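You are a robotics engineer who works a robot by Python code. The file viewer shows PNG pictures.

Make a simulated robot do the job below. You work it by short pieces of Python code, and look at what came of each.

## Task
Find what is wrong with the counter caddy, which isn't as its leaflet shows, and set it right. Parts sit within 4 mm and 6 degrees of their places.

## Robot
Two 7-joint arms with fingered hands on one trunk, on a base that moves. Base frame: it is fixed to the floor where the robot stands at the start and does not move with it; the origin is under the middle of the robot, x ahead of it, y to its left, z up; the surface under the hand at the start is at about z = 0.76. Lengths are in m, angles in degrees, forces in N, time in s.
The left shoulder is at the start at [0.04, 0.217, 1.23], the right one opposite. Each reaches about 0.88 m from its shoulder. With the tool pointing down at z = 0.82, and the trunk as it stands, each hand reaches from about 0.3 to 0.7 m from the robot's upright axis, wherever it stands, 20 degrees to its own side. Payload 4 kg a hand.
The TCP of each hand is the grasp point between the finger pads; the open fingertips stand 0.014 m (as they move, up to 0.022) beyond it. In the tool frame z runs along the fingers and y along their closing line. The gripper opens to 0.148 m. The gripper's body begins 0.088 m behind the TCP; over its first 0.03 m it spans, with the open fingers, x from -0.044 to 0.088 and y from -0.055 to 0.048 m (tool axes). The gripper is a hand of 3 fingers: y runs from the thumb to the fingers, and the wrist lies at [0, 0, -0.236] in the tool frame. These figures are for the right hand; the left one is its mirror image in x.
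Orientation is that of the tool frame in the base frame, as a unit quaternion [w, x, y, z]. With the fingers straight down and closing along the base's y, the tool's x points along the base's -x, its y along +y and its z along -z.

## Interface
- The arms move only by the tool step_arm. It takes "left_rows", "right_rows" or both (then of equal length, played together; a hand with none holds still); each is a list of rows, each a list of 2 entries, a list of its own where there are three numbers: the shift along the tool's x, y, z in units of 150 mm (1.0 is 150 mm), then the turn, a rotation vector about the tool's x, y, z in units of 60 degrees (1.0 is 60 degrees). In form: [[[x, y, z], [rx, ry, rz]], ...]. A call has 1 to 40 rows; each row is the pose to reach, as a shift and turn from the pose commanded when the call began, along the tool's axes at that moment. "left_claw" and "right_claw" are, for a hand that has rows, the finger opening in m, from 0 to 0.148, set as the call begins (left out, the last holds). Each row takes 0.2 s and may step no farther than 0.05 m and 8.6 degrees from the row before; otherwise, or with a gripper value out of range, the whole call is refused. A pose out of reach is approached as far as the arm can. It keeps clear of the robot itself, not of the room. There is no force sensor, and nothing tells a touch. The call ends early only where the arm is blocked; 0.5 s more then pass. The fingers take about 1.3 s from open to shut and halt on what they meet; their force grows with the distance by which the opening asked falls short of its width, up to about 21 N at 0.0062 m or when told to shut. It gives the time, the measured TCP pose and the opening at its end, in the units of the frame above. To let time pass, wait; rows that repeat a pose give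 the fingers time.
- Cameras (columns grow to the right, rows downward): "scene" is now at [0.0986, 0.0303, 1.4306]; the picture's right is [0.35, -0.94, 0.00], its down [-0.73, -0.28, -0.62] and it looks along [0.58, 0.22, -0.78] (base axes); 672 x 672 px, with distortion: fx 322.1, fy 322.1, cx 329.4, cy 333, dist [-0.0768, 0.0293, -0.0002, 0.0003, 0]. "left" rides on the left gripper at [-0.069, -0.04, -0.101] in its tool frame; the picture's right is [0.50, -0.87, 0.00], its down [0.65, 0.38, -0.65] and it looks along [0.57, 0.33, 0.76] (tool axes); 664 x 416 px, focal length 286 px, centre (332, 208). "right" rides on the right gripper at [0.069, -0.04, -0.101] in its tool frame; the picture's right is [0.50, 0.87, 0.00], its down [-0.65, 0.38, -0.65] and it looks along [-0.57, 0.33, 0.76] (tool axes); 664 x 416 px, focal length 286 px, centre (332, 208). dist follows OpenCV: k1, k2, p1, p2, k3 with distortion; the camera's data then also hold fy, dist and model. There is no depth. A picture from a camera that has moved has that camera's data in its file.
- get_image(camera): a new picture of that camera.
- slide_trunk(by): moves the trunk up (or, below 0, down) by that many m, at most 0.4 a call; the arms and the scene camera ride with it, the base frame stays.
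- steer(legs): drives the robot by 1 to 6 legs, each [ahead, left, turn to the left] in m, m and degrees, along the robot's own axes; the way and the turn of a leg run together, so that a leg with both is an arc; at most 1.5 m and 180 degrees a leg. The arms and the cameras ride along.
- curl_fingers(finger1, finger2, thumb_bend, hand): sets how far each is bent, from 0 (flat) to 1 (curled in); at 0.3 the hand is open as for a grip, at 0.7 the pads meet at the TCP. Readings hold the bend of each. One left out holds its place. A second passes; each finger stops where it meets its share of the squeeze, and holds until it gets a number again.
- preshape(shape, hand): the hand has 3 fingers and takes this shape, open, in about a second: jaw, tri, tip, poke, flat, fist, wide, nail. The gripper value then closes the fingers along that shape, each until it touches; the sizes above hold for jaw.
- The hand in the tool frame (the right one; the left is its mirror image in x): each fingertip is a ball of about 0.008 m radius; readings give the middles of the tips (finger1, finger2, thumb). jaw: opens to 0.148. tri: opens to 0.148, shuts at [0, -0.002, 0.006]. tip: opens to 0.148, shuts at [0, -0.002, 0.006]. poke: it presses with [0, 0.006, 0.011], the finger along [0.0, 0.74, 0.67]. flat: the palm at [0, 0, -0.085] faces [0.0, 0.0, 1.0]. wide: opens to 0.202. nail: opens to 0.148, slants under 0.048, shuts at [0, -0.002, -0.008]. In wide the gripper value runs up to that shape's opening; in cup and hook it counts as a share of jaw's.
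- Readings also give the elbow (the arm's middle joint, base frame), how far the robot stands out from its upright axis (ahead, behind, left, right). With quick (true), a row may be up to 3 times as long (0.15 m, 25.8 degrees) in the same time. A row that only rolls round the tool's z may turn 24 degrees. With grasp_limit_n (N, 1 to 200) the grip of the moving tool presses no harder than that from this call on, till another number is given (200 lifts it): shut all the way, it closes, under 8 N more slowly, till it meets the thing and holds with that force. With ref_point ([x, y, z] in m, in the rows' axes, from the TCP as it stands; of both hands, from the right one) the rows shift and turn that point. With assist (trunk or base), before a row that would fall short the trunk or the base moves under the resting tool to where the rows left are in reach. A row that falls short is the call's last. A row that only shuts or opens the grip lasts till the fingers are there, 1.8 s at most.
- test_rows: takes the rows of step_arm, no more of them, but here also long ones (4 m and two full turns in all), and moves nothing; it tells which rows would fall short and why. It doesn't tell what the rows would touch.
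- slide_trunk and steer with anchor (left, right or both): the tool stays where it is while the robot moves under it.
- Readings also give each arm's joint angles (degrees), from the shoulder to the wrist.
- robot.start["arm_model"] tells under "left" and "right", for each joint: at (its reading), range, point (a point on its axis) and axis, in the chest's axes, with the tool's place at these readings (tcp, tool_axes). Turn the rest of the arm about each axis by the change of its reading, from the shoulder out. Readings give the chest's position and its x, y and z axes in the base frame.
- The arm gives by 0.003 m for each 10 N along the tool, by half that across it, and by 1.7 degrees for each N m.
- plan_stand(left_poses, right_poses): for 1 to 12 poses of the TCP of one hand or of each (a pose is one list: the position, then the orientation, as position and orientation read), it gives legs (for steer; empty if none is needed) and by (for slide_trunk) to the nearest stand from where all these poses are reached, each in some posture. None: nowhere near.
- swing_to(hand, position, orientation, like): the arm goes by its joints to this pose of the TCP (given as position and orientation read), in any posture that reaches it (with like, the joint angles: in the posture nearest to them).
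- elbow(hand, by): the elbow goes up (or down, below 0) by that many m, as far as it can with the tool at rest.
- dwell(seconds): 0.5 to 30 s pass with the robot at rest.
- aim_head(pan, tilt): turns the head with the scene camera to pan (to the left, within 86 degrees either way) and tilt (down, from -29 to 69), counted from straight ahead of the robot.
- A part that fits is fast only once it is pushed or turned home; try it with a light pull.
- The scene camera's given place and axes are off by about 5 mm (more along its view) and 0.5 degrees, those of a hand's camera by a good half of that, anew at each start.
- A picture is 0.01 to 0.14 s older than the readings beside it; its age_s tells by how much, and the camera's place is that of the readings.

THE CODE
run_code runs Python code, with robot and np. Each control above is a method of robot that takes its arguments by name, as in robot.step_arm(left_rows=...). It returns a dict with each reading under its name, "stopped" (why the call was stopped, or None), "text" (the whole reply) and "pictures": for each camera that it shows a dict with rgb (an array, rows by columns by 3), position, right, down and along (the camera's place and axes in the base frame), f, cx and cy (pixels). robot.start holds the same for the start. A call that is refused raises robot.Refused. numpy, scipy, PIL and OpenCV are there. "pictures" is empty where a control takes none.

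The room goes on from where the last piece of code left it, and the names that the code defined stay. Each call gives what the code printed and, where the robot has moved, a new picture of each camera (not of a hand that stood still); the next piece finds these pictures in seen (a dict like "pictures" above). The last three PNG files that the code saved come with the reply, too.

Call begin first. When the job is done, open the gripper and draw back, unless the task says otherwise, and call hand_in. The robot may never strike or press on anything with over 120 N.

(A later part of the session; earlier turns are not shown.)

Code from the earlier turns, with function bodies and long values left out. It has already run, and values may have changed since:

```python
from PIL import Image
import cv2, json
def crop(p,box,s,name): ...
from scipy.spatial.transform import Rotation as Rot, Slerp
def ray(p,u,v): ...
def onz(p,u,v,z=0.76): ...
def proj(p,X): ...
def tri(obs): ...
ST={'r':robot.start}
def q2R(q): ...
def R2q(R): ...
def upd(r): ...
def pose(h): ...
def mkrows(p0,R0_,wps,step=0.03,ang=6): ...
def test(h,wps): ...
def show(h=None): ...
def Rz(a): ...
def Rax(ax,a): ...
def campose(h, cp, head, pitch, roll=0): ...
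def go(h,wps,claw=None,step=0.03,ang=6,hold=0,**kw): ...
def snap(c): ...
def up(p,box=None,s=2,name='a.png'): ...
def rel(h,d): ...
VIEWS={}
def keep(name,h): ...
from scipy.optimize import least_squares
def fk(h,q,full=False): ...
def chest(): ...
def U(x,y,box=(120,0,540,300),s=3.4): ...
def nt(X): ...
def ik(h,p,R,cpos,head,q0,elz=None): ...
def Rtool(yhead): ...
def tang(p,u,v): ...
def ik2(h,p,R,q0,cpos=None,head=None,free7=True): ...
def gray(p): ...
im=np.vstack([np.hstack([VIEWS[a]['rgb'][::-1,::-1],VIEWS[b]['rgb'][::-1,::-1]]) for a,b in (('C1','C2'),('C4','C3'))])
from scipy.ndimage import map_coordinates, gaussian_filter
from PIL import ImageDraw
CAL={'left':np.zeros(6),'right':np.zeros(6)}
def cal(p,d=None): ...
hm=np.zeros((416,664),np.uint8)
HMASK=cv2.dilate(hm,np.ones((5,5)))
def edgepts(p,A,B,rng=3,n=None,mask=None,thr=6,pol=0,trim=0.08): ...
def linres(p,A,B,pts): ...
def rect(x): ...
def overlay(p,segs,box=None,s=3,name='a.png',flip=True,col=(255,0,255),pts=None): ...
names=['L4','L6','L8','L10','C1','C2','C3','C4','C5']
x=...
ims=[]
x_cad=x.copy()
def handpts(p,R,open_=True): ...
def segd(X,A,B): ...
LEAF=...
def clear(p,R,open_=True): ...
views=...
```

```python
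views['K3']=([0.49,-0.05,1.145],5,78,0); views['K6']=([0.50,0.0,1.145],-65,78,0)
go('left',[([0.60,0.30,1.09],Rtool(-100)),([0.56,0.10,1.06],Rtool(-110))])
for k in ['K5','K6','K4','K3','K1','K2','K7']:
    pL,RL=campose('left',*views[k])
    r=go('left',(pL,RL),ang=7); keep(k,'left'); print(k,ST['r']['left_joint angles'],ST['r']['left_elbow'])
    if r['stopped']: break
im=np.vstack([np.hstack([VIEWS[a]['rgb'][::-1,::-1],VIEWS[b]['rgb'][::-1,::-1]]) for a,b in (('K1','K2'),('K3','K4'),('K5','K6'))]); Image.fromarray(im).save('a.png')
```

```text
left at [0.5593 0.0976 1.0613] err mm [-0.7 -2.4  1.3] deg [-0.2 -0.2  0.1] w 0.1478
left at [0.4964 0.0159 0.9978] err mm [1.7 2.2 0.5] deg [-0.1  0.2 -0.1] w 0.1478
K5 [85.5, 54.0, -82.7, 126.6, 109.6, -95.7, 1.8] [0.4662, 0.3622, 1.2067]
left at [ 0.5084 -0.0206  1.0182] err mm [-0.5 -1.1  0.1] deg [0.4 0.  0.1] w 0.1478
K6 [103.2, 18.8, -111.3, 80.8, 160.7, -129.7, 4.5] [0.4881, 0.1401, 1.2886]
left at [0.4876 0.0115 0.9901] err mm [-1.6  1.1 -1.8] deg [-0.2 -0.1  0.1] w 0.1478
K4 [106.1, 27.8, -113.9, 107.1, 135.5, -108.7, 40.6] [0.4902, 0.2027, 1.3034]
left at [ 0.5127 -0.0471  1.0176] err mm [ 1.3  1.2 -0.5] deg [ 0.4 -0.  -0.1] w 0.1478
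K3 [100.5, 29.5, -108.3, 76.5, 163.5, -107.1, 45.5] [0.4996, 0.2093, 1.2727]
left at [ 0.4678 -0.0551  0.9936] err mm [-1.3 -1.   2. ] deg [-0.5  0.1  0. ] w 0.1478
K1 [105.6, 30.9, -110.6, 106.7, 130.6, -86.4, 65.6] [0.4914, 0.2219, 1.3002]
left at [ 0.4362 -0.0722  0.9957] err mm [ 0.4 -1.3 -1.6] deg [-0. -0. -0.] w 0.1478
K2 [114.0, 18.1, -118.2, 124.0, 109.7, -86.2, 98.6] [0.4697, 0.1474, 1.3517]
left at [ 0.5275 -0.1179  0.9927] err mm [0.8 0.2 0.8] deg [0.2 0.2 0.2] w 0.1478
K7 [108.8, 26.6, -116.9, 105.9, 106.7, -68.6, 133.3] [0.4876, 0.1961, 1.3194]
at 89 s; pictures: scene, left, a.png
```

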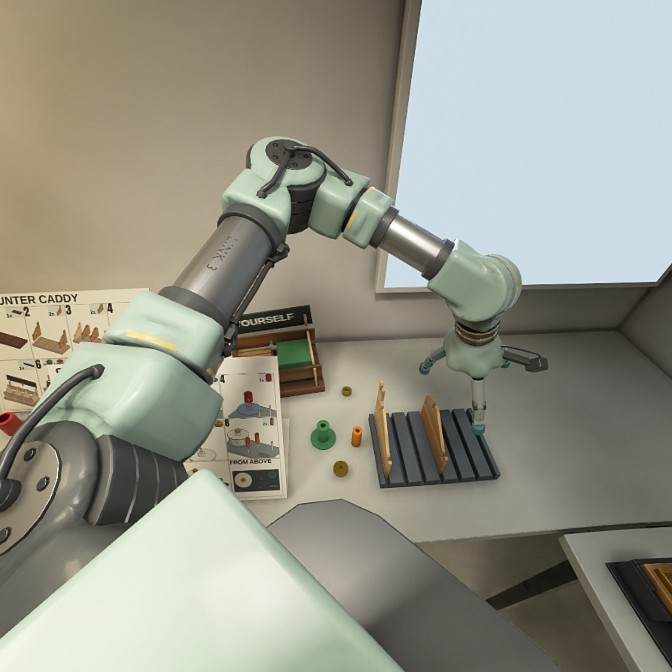

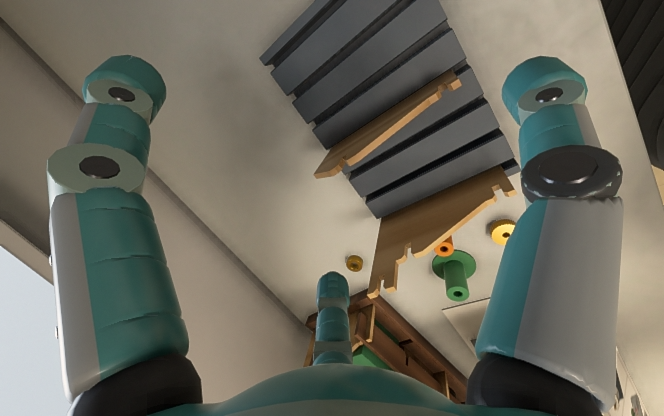

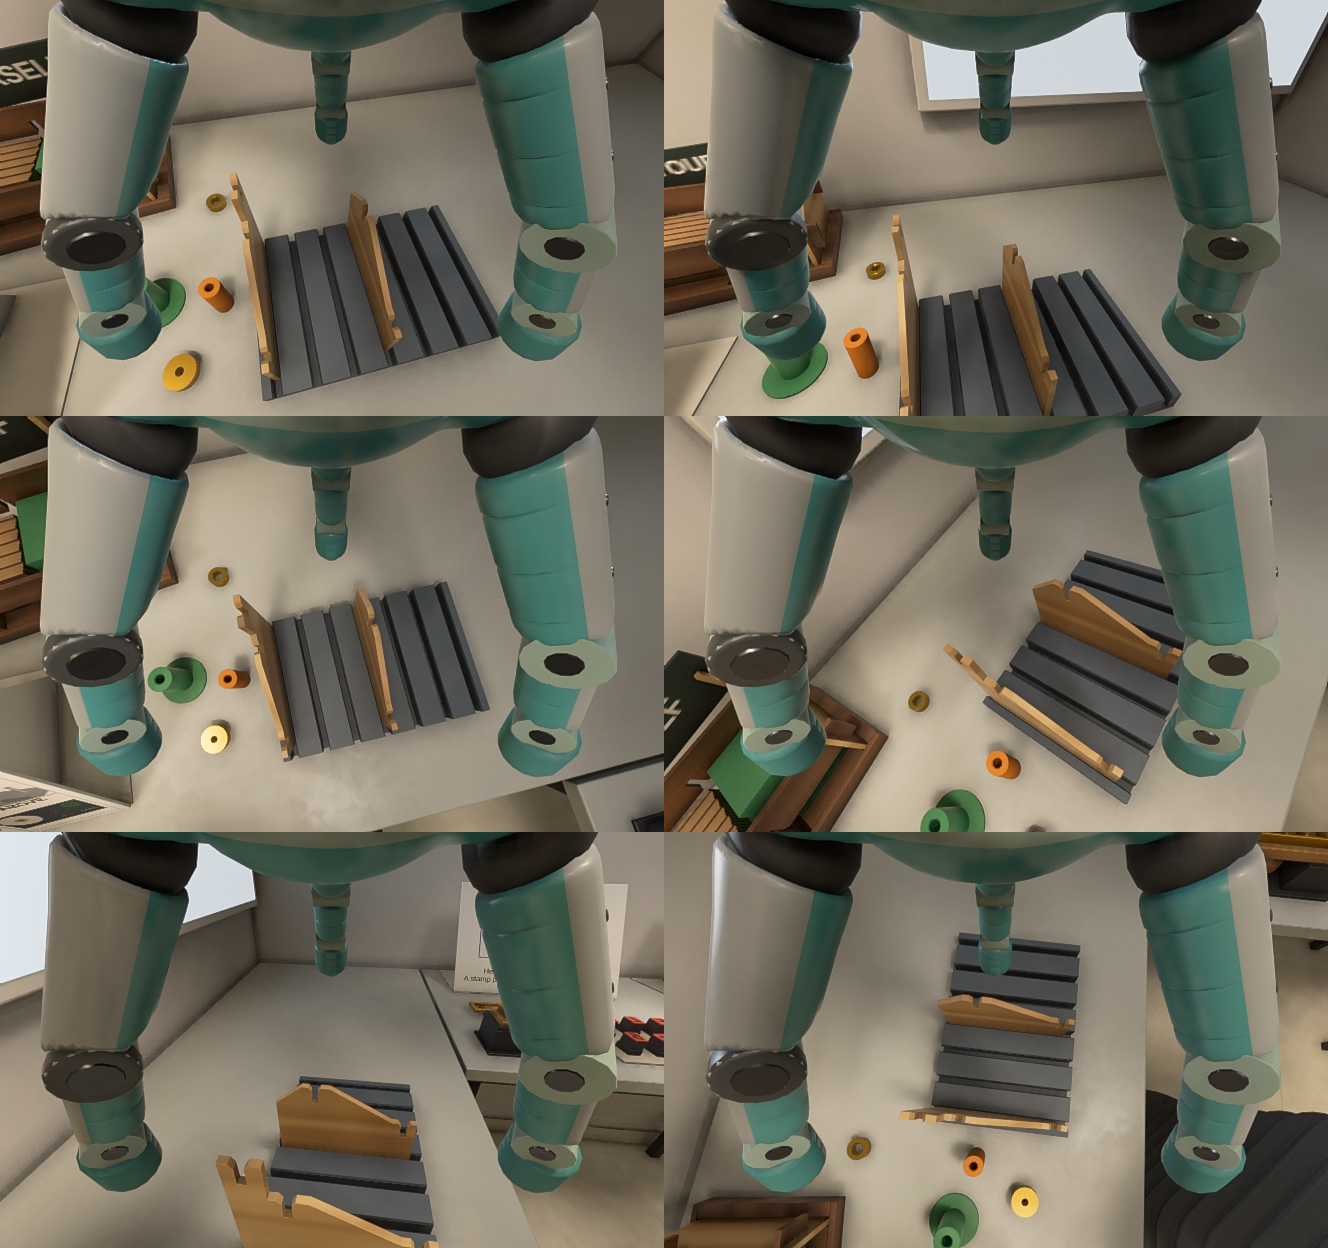

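```python
def rackrects(x): # cx,cy,z,ang,len,pitch,gw,end
    c=np.array(x[:3]); R=Rz(x[3]); L,pt,gw,en=x[4:8]; sg=[]
    lim=[-3*pt-gw/2-en]+[i*pt+s*gw/2 for i in range(-3,4) for s in(-1,1)]+[3*pt+gw/2+en]
    for a,b in zip(lim[::2],lim[1::2]):
        P_=[c+R@np.array([i*L/2,j,0]) for i,j in((-1,a),(1,a),(1,b),(-1,b))]
        sg+=[(P_[i],P_[(i+1)%4]) for i in range(4)]
    return sg
def brown(p):
    hsv=cv2.cvtColor(p['rgb'],cv2.COLOR_RGB2HSV); return cv2.dilate(((hsv[...,1]>110)&(hsv[...,0]<25)&(hsv[...,2]>50)).astype(np.uint8),np.ones((7,7)))
hmR=np.zeros_like(HMASK); hmR[12:]=HMASK[:-12]; hmR=cv2.dilate(hmR|HMASK,np.ones((9,13)))
rn=['K1','K2','K3','K4','K5','K6','K7','L10','R1','R2','R3','R5']
alln=names+[n_ for n_ in rn if n_ not in names]
MASKS={n_:(HMASK if VIEWS[n_]['hand']=='left' else hmR)|brown(VIEWS[n_]) for n_ in rn}
def calv(n_,x,dv):
    h=VIEWS[n_]['hand']; d=(x[:6] if h=='left' else x[26:32])+dv
    return cal(VIEWS[n_],d)
x=np.r_[np.zeros(6),x_cad[6:18],0.525,-0.092,0.785,18.5,0.17,0.0383,0.0096,0.0088,np.zeros(6),np.zeros(6*len(alln))]; x[8]+=0.008;x[14]+=0.008
for n_ in alln: VIEWS[n_]['_f']=[gaussian_filter(VIEWS[n_]['rgb'][...,c].astype(float),0.6) for c in range(3)]
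import time; t0=time.time()
def facing(p,A,B,k):  # keep rib edges that are silhouettes or clear
    return True
for it,rng in enumerate((3,2.5,2,1.5)):
    obs=[]; sg=rect(x[6:12])+rect(x[12:18])+rackrects(x[18:26])
    for i,n_ in enumerate(alln):
        p=calv(n_,x,x[32+6*i:38+6*i])
        for k,(A,B) in enumerate(sg):
            if k<8 and n_ not in names: continue
            if k>=8 and n_ not in rn: continue
            e=edgepts(p,A,B,rng,mask=HMASK if k<8 else MASKS[n_],thr=12,n=8)
            if len(e): obs.append((i,k,e))
    I=np.concatenate([[i]*len(e) for i,k,e in obs]); Kk=np.concatenate([[k]*len(e) for i,k,e in obs]); E=np.vstack([e for i,k,e in obs])
    def f(x):
        sg=np.array(rect(x[6:12])+rect(x[12:18])+rackrects(x[18:26])); r=np.zeros(len(I))
        for i,n_ in enumerate(alln):
            p=calv(n_,x,x[32+6*i:38+6*i]); m=I==i
            a=proj(p,sg[Kk[m],0]); b=proj(p,sg[Kk[m],1]); t=(b-a)/np.linalg.norm(b-a,axis=1)[:,None]
            r[m]=(E[m]-a)[:,1]*t[:,0]-(E[m]-a)[:,0]*t[:,1]
        r=np.sign(r)*np.sqrt(np.log1p((r/0.4)**2))*0.6
        return np.r_[r,x[:3]/3,x[3:6]/0.3,x[26:29]/3,x[29:32]/0.3,(x[32:].reshape(-1,6)/[.4,.4,.4,.08,.08,.08]).ravel()]
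    s=least_squares(f,x,x_scale='jac',max_nfev=12); x=s.x
    print(x[:6],x[26:32],'\n',x[6:18],'\n',x[18:26],np.median(abs(s.fun)),len(s.fun),time.time()-t0)
print(np.round(x[32:].reshape(-1,6),2).std(0))
cov=np.linalg.inv(s.jac.T@s.jac); print(np.sqrt(np.diag(cov))[:32])
ims=[]
for n_ in ['K1','K3','K4','K6','K7','R2']:
    i=alln.index(n_); ims.append(overlay(calv(n_,x,x[32+6*i:38+6*i]),rackrects(x[18:26]),(150,0,510,280),1.6,None))
Image.fromarray(np.vstack([np.hstack(ims[:3]),np.hstack(ims[3:])])).save('a.png')
```

```text
[ 0.1935  2.7008 -0.0247  0.0344 -0.2531 -0.2283] [-0.8933 -3.0173  1.656   0.0713 -0.2143  0.1245] 
 [ 0.6481  0.2706  0.8592 26.0116  0.0815  0.0828  0.5616  0.4491  0.8649
 25.8896  0.0188  0.0904] 
 [ 0.524  -0.0945  0.7846 18.3361  0.1699  0.038   0.0098  0.009 ] 0.21737120627075351 1986 11.484185457229614
[-0.0945  3.4051 -0.8435  0.0284 -0.2581 -0.1532] [-1.4871 -3.3372 -0.2266  0.1328 -0.179   0.2127] 
 [ 0.6479  0.2708  0.8601 25.9399  0.0815  0.0821  0.5617  0.4488  0.8663
 25.7895  0.0188  0.0913] 
 [ 0.5231 -0.0955  0.7843 18.2744  0.1704  0.0381  0.0099  0.0091] 0.16740850123597942 2335 21.627711296081543
[ 0.062   3.6942 -0.9114  0.0671 -0.2849 -0.1522] [-1.4727 -3.1015 -0.6139  0.1693 -0.1657  0.2137] 
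 [ 0.6478  0.2709  0.8602 25.8991  0.0815  0.0819  0.5617  0.4489  0.8664
 25.7784  0.0188  0.0913] 
 [ 0.5229 -0.0955  0.7844 18.2709  0.1705  0.0382  0.0099  0.009 ] 0.1628887668185306 2490 33.07201933860779
[ 0.0454  3.7174 -0.9066  0.0721 -0.2808 -0.1516] [-1.45   -3.0812 -0.5971  0.1713 -0.1627  0.199 ] 
 [ 0.6477  0.2709  0.8602 25.9057  0.0815  0.0819  0.5617  0.4489  0.8664
 25.7802  0.0188  0.0913] 
 [ 0.5229 -0.0955  0.7844 18.2731  0.1704  0.0381  0.0099  0.009 ] 0.1614507513941812 2516 45.15723514556885
[0.2316 0.2373 0.2486 0.0542 0.0467 0.0318]
[0.4499 0.5154 0.5991 0.0631 0.0713 0.0601 0.0003 0.0003 0.0008 0.1524
 0.0002 0.0002 0.0003 0.0003 0.0008 0.1826 0.0001 0.0002 0.0003 0.0003
 0.0007 0.0687 0.0003 0.0001 0.0001 0.0001 0.6697 0.709  0.7033 0.0823
 0.0921 0.08  ]
at 89 s; pictures: a.png
```

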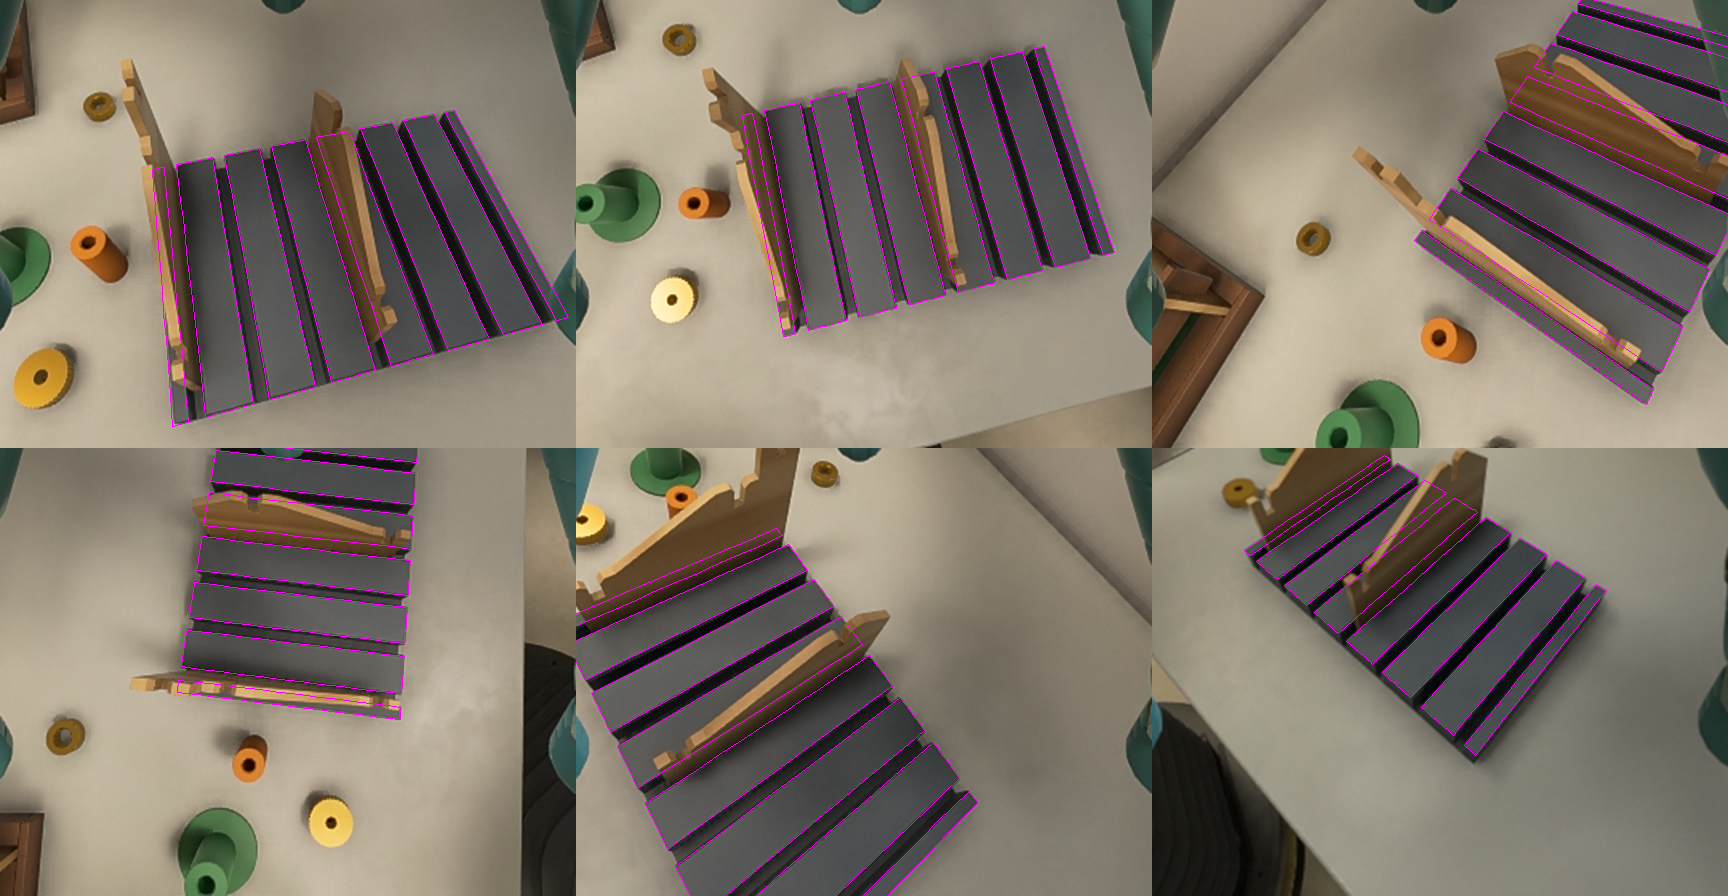

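```python
CAL['left']=x[:6].copy(); CAL['right']=x[26:32].copy(); RK=x[18:26].copy(); xall=x.copy()
CV={n_:calv(n_,x,x[32+6*i:38+6*i]) for i,n_ in enumerate(alln)}
def rectify(p,O,ex,ey,xr,yr,res=0.2,grid=10,segs=None):
    xs=np.arange(xr[0],xr[1],res)+res/2; ys=np.arange(yr[1],yr[0],-res)-res/2
    G=np.array(O)+(xs[None,:,None]*np.array(ex)+ys[:,None,None]*np.array(ey))/1000
    uv=proj(p,G.reshape(-1,3)).reshape(len(ys),len(xs),2).astype(np.float32)-0.5
    im=Image.fromarray(cv2.remap(p['rgb'],uv[...,0],uv[...,1],cv2.INTER_CUBIC)); d=ImageDraw.Draw(im,'RGBA')
    if grid:
        for g in np.arange(np.ceil(xr[0]/grid)*grid,xr[1],grid):
            X=(g-xr[0])/res; d.line([(X,0),(X,im.height)],fill=(0,255,255,50)); d.text((X+2,0),'%d'%g,fill=(255,255,0))
        for g in np.arange(np.ceil(yr[0]/grid)*grid,yr[1],grid):
            Y=(yr[1]-g)/res; d.line([(0,Y),(im.width,Y)],fill=(0,255,255,50)); d.text((0,Y+1),'%d'%g,fill=(255,255,0))
    for pl in (segs or []):
        d.line([((a-xr[0])/res,(yr[1]-b)/res) for a,b in pl],fill=(255,0,255,255))
    return im
def stack(ims,name,ax=0): Image.fromarray(np.concatenate([np.array(i) for i in ims],ax)).save(name)
RR_=Rz(RK[3]); ra,rb=RR_[:,0],RR_[:,1]; EZ=np.array([0,0,1.])
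def rackpt(a,b,z): return np.array([RK[0],RK[1],0])+ra*a+rb*b+EZ*z
stack([rectify(CV['R3'],rackpt(0,-0.0035,0.76),ra,EZ,(-100,100),(0,140),0.2),rectify(CV['K5'],rackpt(0,0.0035,0.76),ra,EZ,(-100,100),(0,140),0.2)],'a.png')
stack([rectify(CV['R3'],rackpt(0,3*RK[5]-0.0035,0.76),ra,EZ,(-100,100),(50,185),0.2),rectify(CV['K7'],rackpt(0,3*RK[5]-0.0035,0.76),ra,EZ,(-100,100),(50,185),0.2)],'b.png')
```

```text
at 89 s; pictures: a.png, b.png
```

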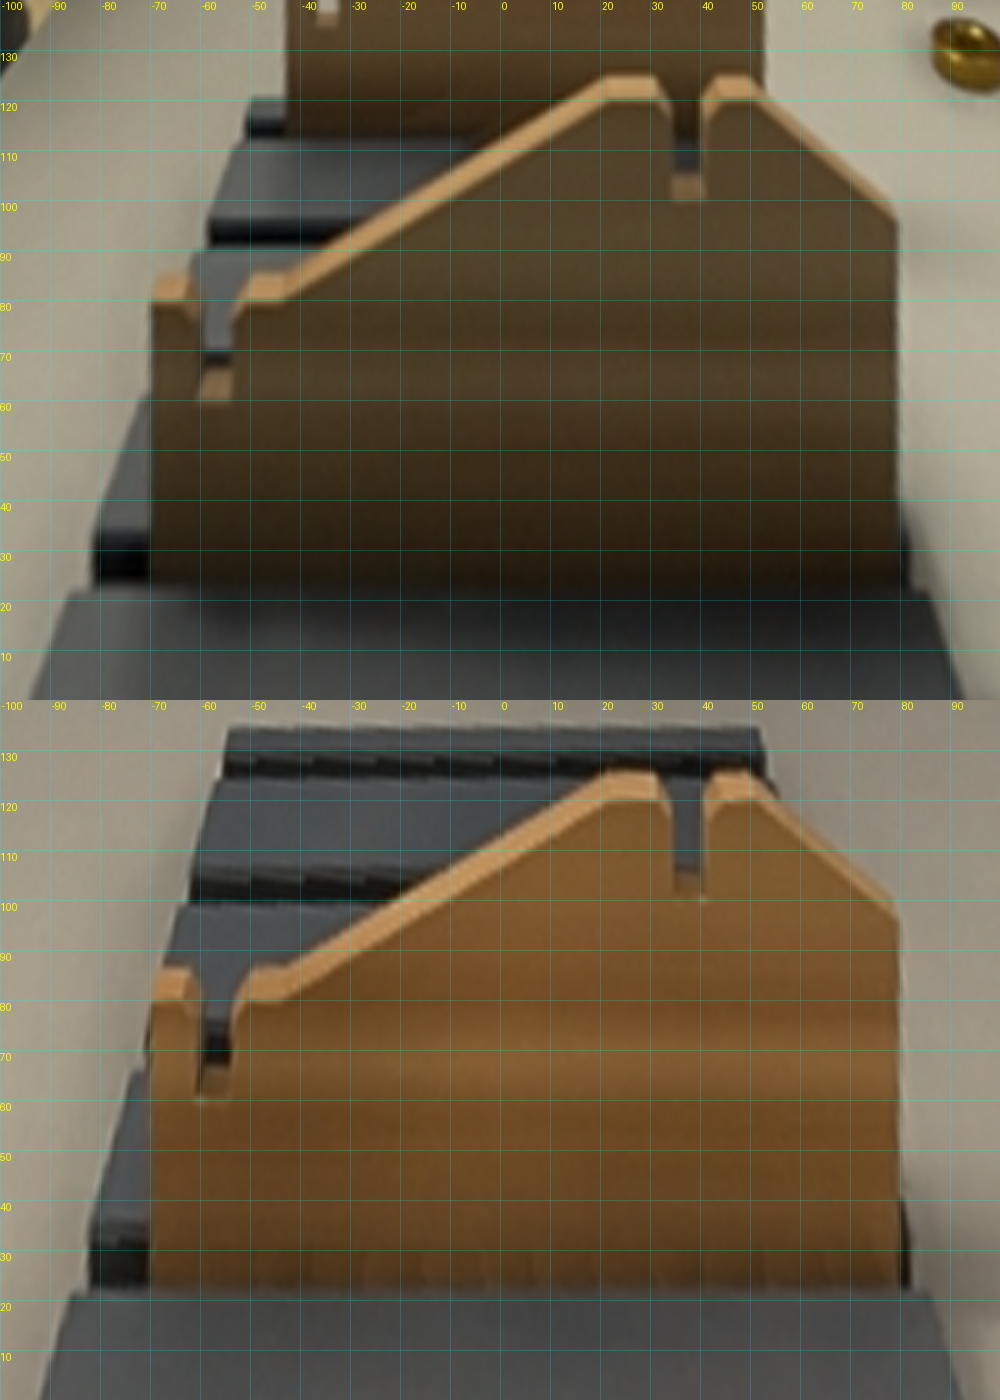

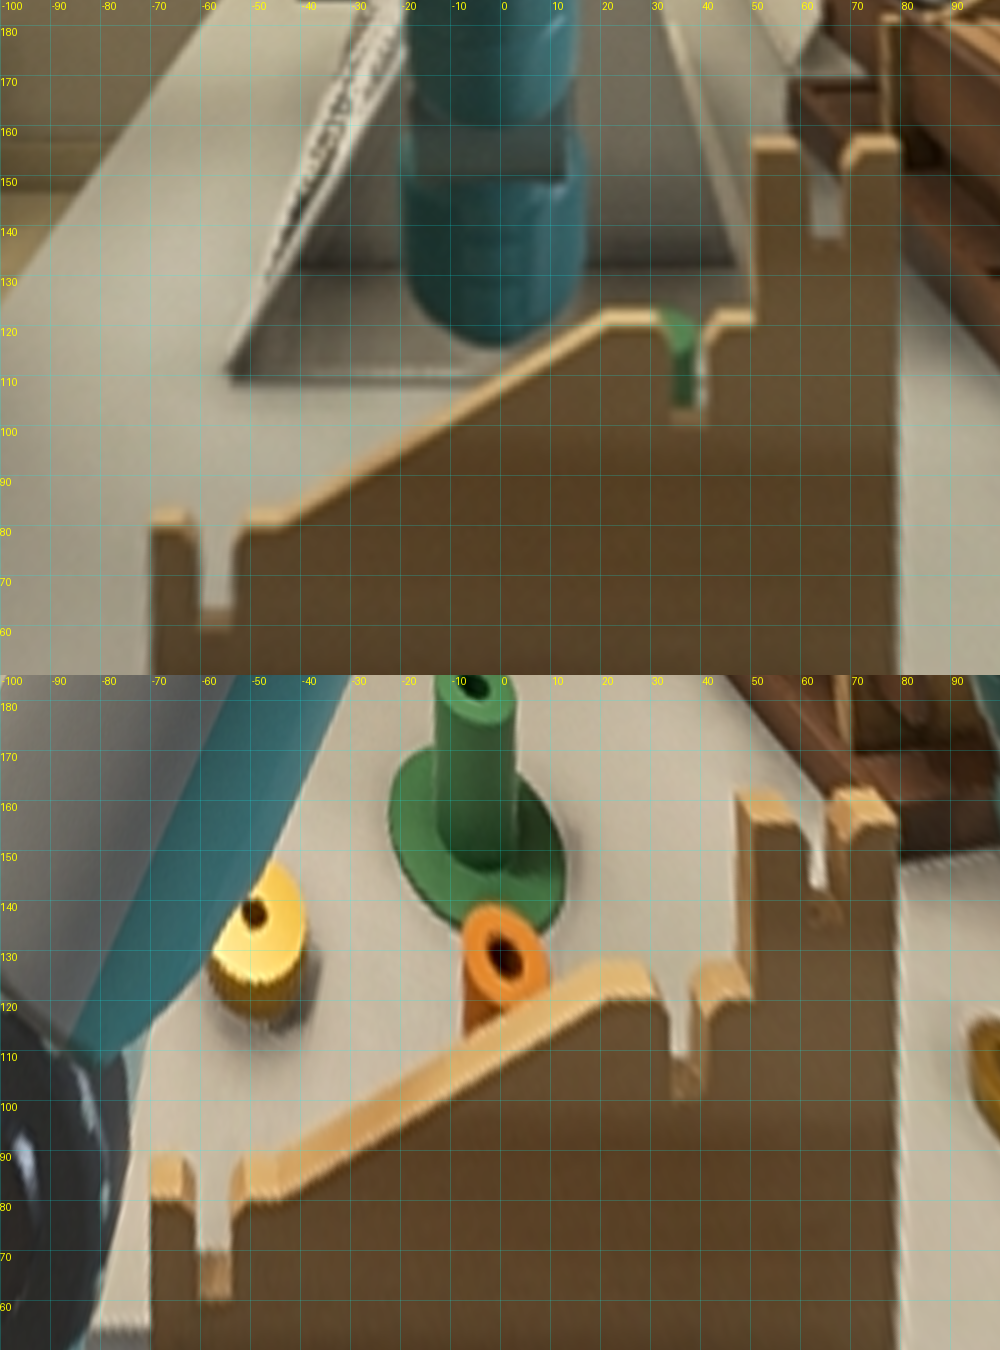

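```python
CD=np.array([0.6175,0.3661,25.9])
def cadax(): R=Rz(CD[2]); return R[:,0],R[:,1]
def cadpt(a,b,z): ca,cb=cadax(); return np.array([CD[0],CD[1],0])+ca*a+cb*b+EZ*z
def tocad(X): ca,cb=cadax(); d=np.array(X)-[CD[0],CD[1],0]; return np.array([d@ca,d@cb,d[2]])
def torack(X): d=np.array(X)-[RK[0],RK[1],0]; return np.array([d@ra,d@rb,d[2]])
ca,cb=cadax()
stack([rectify(CV[n_],cadpt(0,0,0.778),-cb,ca,(-190,190),(-100,100),0.3) for n_ in ('C1','L6')],'a.png')
stack([rectify(CV['C1'],cadpt(-0.0645,0,0.76),-cb,EZ,(-190,190),(0,110),0.27),rectify(CV['L4'],cadpt(0.030,0,0.76),-cb,EZ,(-190,190),(60,150),0.27),rectify(CV['L4'],cadpt(0.0575,0,0.76),-cb,EZ,(-190,190),(100,210),0.27)],'b.png')
```

```text
at 89 s; pictures: a.png, b.png
```

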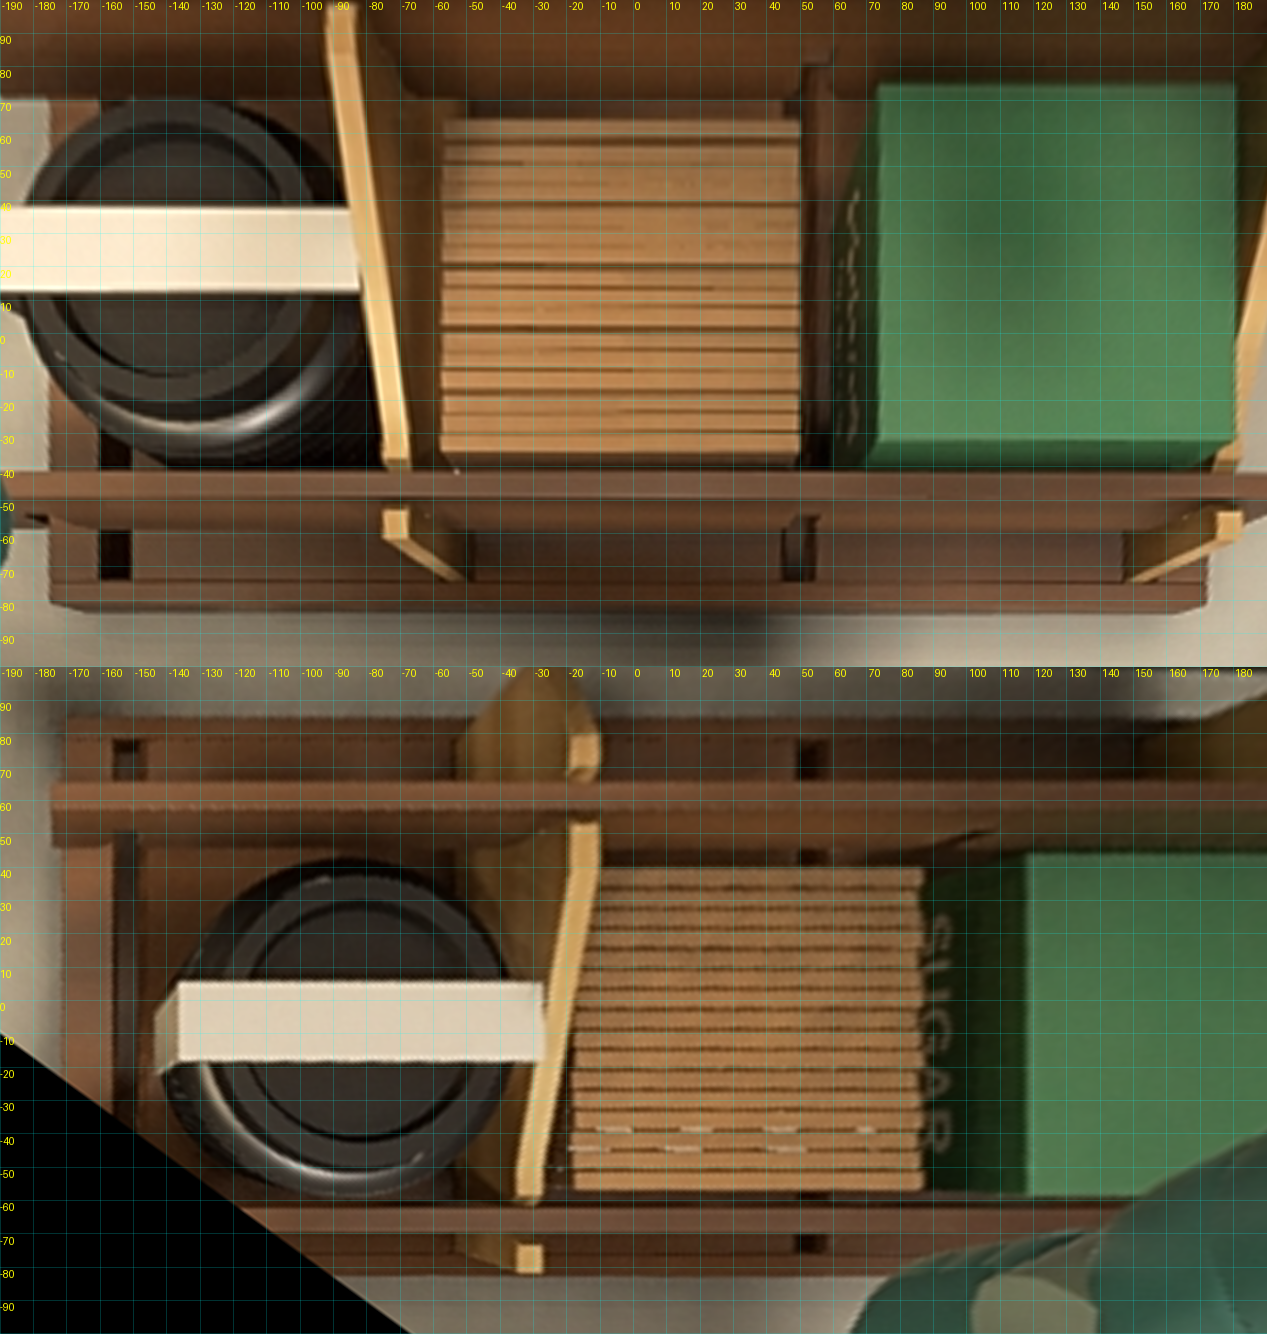

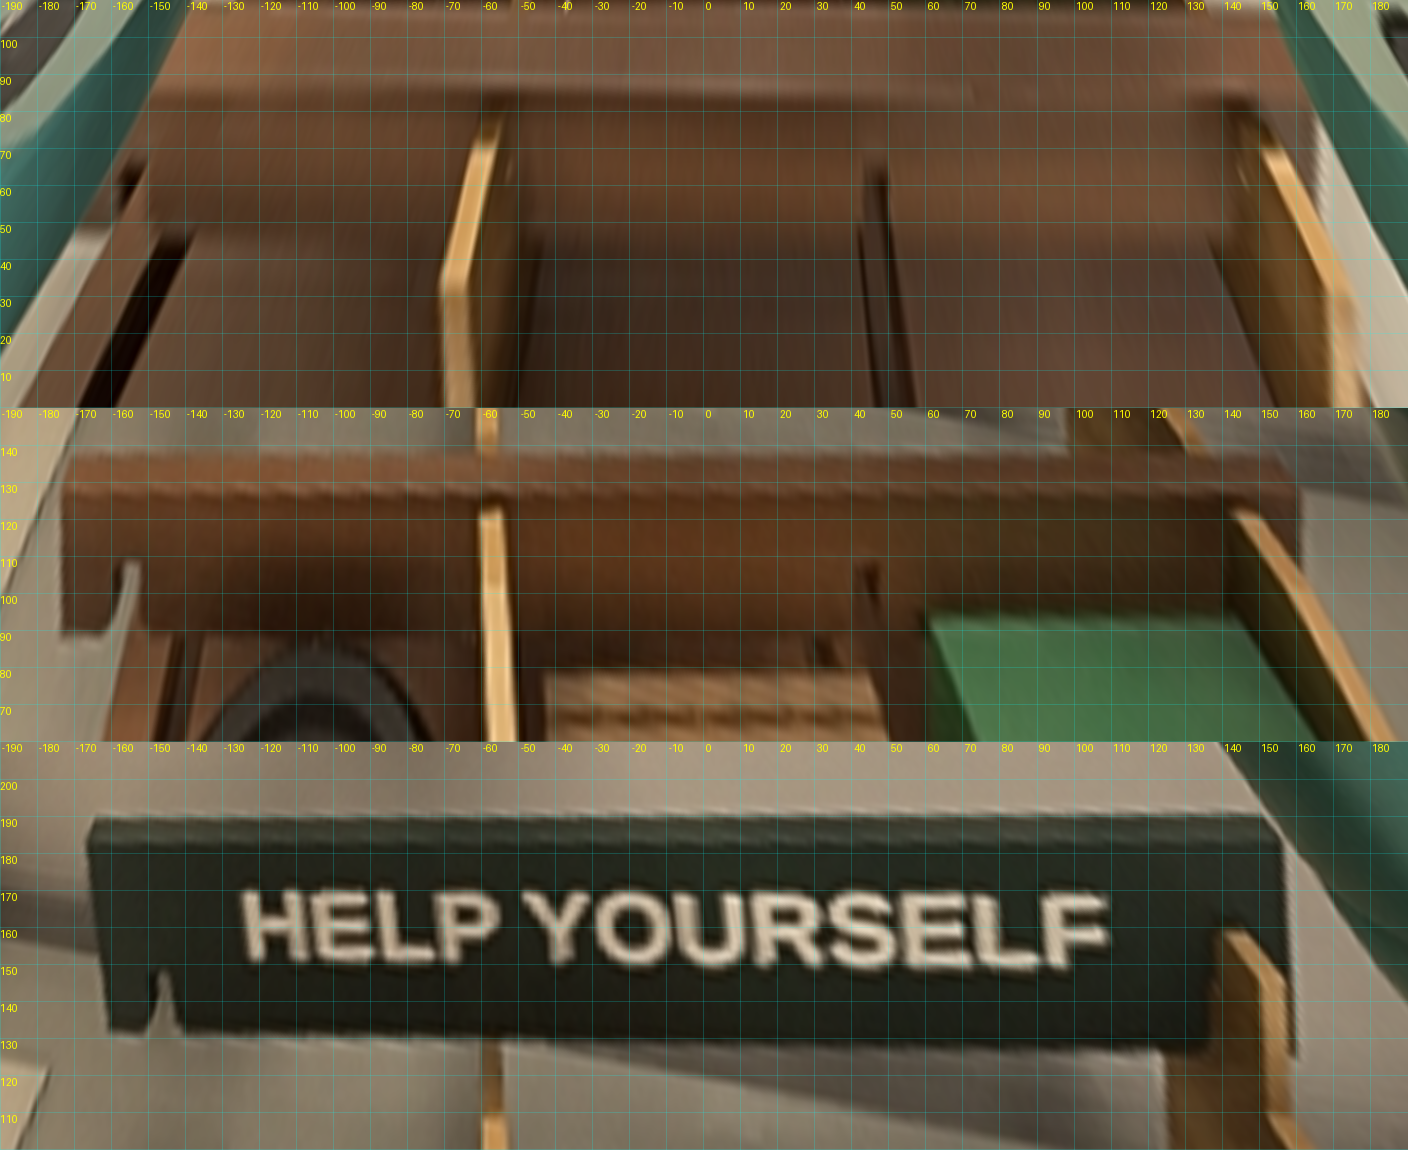

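```python
def fitmodel(fn,x0,views,rngs=(3,2,1.5),sig=None,masks=None,thr=5,n=10,vis=None,verbose=True):
    x=np.array(x0,float); x0=x.copy(); sig=np.array(sig if sig is not None else np.ones(len(x))*1e3,float)
    for rng in rngs:
        sg=fn(x); ob=[]
        for i,p in enumerate(views):
            for k,(A,B) in enumerate(sg):
                if vis is not None:
                    parts=vis(p,np.array(A),np.array(B),k,x)
                else: parts=[(A,B)]
                for (A2,B2) in parts:
                    if min((np.array([A2,B2])-p['position'])@p['along'])<0.02: continue
                    e=edgepts(p,A2,B2,rng,mask=(masks[i] if masks else HMASK),thr=thr,n=(n if vis is None else 2),trim=0.08 if vis is None else 0.25)
                    if len(e): ob.append((i,k,e))
        I=np.concatenate([[i]*len(e) for i,k,e in ob]); Kk=np.concatenate([[k]*len(e) for i,k,e in ob]); E=np.vstack([e for i,k,e in ob])
        def raw(x):
            sg=np.array(fn(x)); r=np.zeros(len(I))
            for i,p in enumerate(views):
                m=I==i
                if not m.any(): continue
                o=p['position']; nrm=np.cross(sg[Kk[m],0]-o,sg[Kk[m],1]-o)
                if 'dist' in p:
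                    a=proj(p,sg[Kk[m],0]); b=proj(p,sg[Kk[m],1]); t=(b-a)/np.linalg.norm(b-a,axis=1)[:,None]
                    r[m]=(E[m]-a)[:,1]*t[:,0]-(E[m]-a)[:,0]*t[:,1]
                else:
                    l=np.stack([nrm@p['right'],nrm@p['down'],nrm@p['along']],1)
                    r[m]=(l[:,0]*(E[m][:,0]-p['cx'])+l[:,1]*(E[m][:,1]-p['cy'])+l[:,2]*p['f'])/np.hypot(l[:,0],l[:,1])
            return r
        def f(x):
            r=raw(x); return np.r_[np.sign(r)*np.sqrt(np.log1p((r/0.4)**2)),(x-x0)/sig]
        s=least_squares(f,x,x_scale='jac',max_nfev=25); x=s.x
    r=raw(x); sd=np.sqrt(np.diag(np.linalg.pinv(s.jac.T@s.jac)))
    if verbose: print('fit',x,'\n  sd',sd,'med',round(float(np.median(abs(r))),2),'n',len(r),'in',round(float((abs(r)<0.6).mean()),2))
    ST['fitpts']=[E[(I==i)&(abs(r)<0.8)] for i in range(len(views))]
    return x
cn=['L4','L6','L8','C1','C2','C3','C4','C5']; cvs=[CV[n_] for n_ in cn]
def crect(a,b,z,da,la,lb):
    c=cadpt(a,b,z); return rect([c[0],c[1],z,CD[2]+da,la,lb])
xb=fitmodel(lambda x:crect(*x),[0.0,0.001,0.784,0,0.163,0.34],cvs,(4,3,2,1.5),n=20)
xf=fitmodel(lambda x:crect(*x),[-0.0615,0.006,0.846,0,0.006,0.335],cvs,(3,2,1.5),n=20)
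xr=fitmodel(lambda x:crect(*x),[0.033,0.006,0.887,0,0.006,0.335],cvs,(3,2,1.5),n=20)
xs=fitmodel(lambda x:crect(*x),[-0.014,0.002,0.845,0,0.08,0.084],cvs,(3,2,1.5),n=20)
sg=crect(*xb)+crect(*xf)+crect(*xr)+crect(*xs)
ims=[overlay(CV[n_],sg,(130,0,530,280),2,None) for n_ in ['C1','C2','C3','L4']]
Image.fromarray(np.vstack([np.hstack(ims[:2]),np.hstack(ims[2:])])).save('a.png')
```

```text
fit [ 0.0007  0.0013  0.777  -0.077   0.1692  0.3439] 
  sd [0.0001 0.0001 0.0003 0.0315 0.0001 0.0002] med 0.3 n 289 in 0.65
fit [-0.0514  2.6418  0.8461 -0.2268  0.0064 -4.9393] 
  sd [0.0135 2.8535 0.0002 0.1872 0.0004 5.707 ] med 0.09 n 78 in 0.86
fit [ 0.0335  0.0058  0.8864 -0.0265  0.0061  0.3368] 
  sd [0.     0.     0.0001 0.017  0.0001 0.0001] med 0.12 n 506 in 0.98
fit [-0.0142  0.0014  0.8466 -0.0653  0.0799  0.0861] 
  sd [0.     0.     0.0001 0.0565 0.0001 0.0001] med 0.14 n 631 in 0.95
at 89 s; pictures: a.png
```

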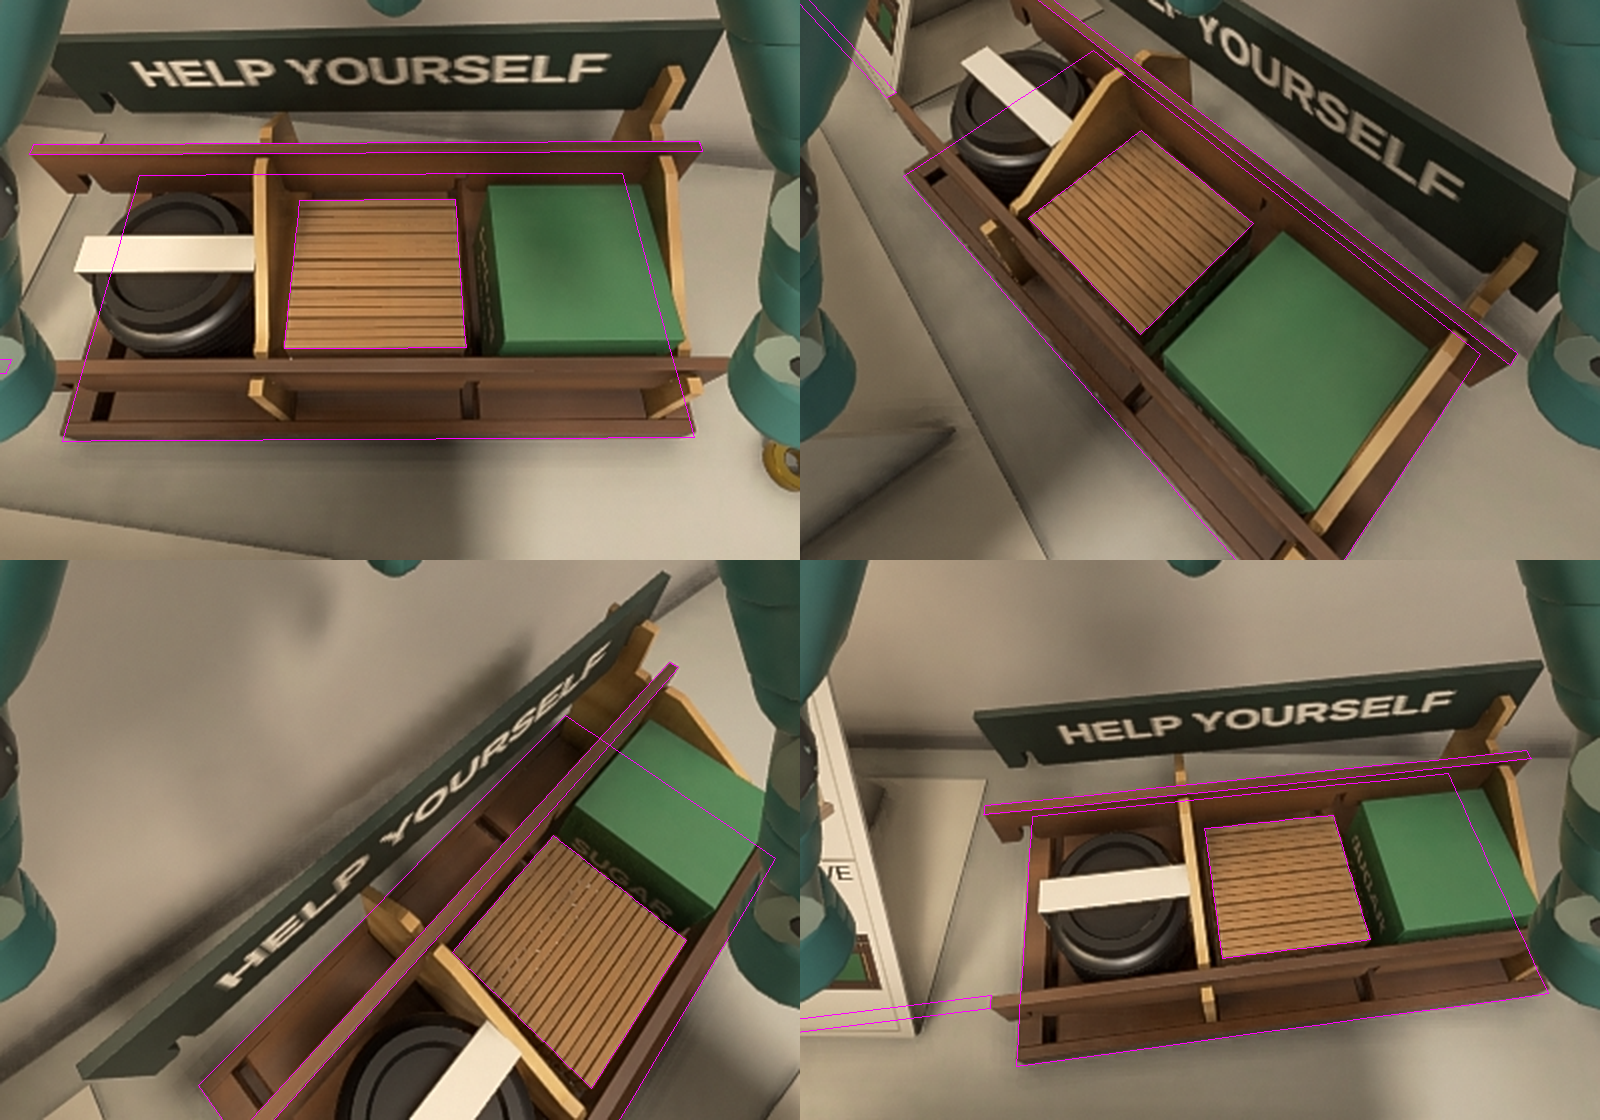

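```python
xf=fitmodel(lambda x:crect(*x),[-0.061,0.004,0.846,0,0.006,0.3368],cvs,(3,2,1.5),n=20,sig=[.003,.003,.003,.5,.0003,.0003])
go('left',([0.48,-0.05,1.03],Rtool(-71.7)),claw=0.03,ang=7)
for w in (0.03,0.02,0.012,0.006,0.0):
    r=go('left',pose('left'),claw=w); print(w,r['left_bend'],r['left_fingertips'])
r=go('left',pose('left'),claw=0.006)
pR,RR=campose('right',[0.46,-0.36,1.07],86,8); print(pR,RR); test('right',[(pR,RR)])
```

```text
fit [-0.0618  0.0037  0.8462 -0.104   0.006   0.3368] 
  sd [0.     0.0002 0.0001 0.019  0.0001 0.0003] med 0.13 n 318 in 0.97
left at [ 0.4787 -0.0473  1.0289] err mm [-1.3  2.7 -1.1] deg [ 0.  -0.2 -0.1] w 0.0306
left at [ 0.4788 -0.0473  1.029 ] err mm [0.1 0.  0.1] deg [0. 0. 0.] w 0.0303
0.03 [0.62, 0.62, 0.62] [[-0.0188, 0.0106, 0.0055], [0.0193, 0.0108, 0.0063], [0.0, -0.0233, 0.0059]]
left at [ 0.4788 -0.0475  1.029 ] err mm [ 0.  -0.2  0. ] deg [0. 0. 0.] w 0.02
0.02 [0.65, 0.65, 0.65] [[-0.0151, 0.0091, 0.0058], [0.0158, 0.0092, 0.0054], [0.0004, -0.0177, 0.0063]]
left at [ 0.4788 -0.0475  1.0289] err mm [ 0.   0.  -0.1] deg [0. 0. 0.] w 0.0115
0.012 [0.68, 0.68, 0.67] [[-0.0097, 0.0063, 0.0048], [0.0102, 0.006, 0.0049], [0.0005, -0.0135, 0.0056]]
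left at [ 0.4788 -0.0474  1.0289] err mm [0.  0.1 0. ] deg [0. 0. 0.] w 0.0055
0.006 [0.69, 0.69, 0.68] [[-0.0094, 0.0057, 0.0061], [0.0088, 0.0057, 0.0059], [-0.0003, -0.011, 0.0058]]
left at [ 0.4788 -0.0474  1.029 ] err mm [0.  0.  0.1] deg [0. 0. 0.] w 0.0001
0.0 [0.71, 0.71, 0.7] [[-0.0046, 0.0034, 0.0057], [0.005, 0.0026, 0.006], [-0.0003, -0.0064, 0.006]]
left at [ 0.4788 -0.0475  1.029 ] err mm [ 0.  -0.1  0. ] deg [0. 0. 0.] w 0.0062
[ 0.4687 -0.2337  1.0467] [[-0.5441 -0.8378  0.0459]
 [-0.6144  0.4351  0.6582]
 [-0.5714  0.3299 -0.7514]]
every row is in reach
right fingertips at the last pose, as now bent (base frame): [[0.398, -0.255, 1.016], [0.475, -0.168, 1.097], [0.539, -0.265, 1.017]]
at 97 s; pictures: scene, left
```

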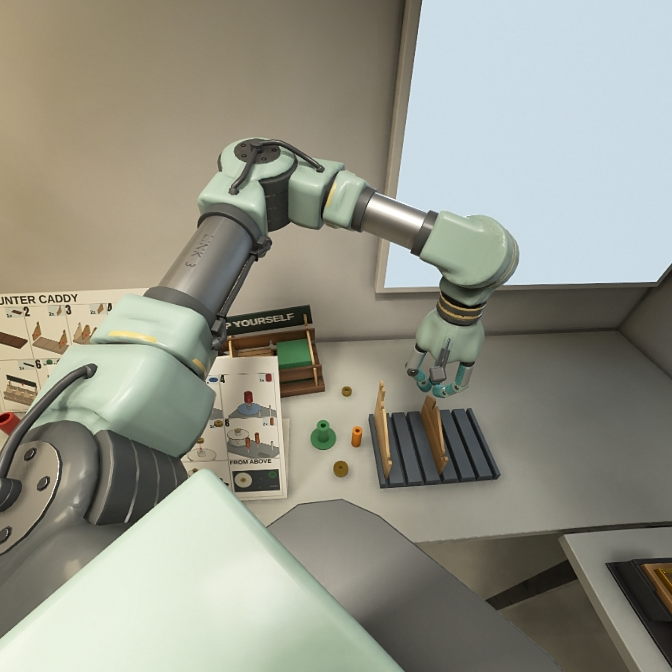

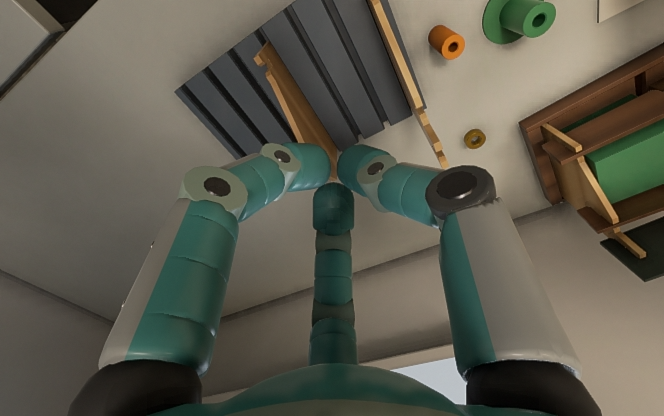

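```python
keep('H0','left')
pR,RR=campose('right',[0.47,-0.35,1.06],88,8)
go('right',(pR,RR),ang=7); H1=cal(keep('H1','right'))
go('left',([0.479,-0.047,1.029],Rtool(-2)),ang=8)
H2=cal(keep('H2','right')); p,R=pose('left')
a=rectify(H2,p,R[:,1],-R[:,2],(-100,100),(-30,150),0.25)
go('left',pose('left'),claw=0.03); H3=cal(keep('H3','right'))
b=rectify(H3,p,R[:,1],-R[:,2],(-100,100),(-30,150),0.25)
stack([a,b],'a.png',1)
```

```text
right at [ 0.4761 -0.2216  1.039 ] err mm [1.8 1.9 2.3] deg [ 0.1 -0.2 -0.3] w 0.1478
left at [ 0.4788 -0.0475  1.029 ] err mm [-0.2 -0.5  0. ] deg [-0.1 -0.1  0.1] w 0.0062
left at [ 0.4766 -0.0479  1.0303] err mm [-2.2 -0.4  1.3] deg [0. 0. 0.] w 0.0301
at 103 s; pictures: scene, right, left, a.png
```

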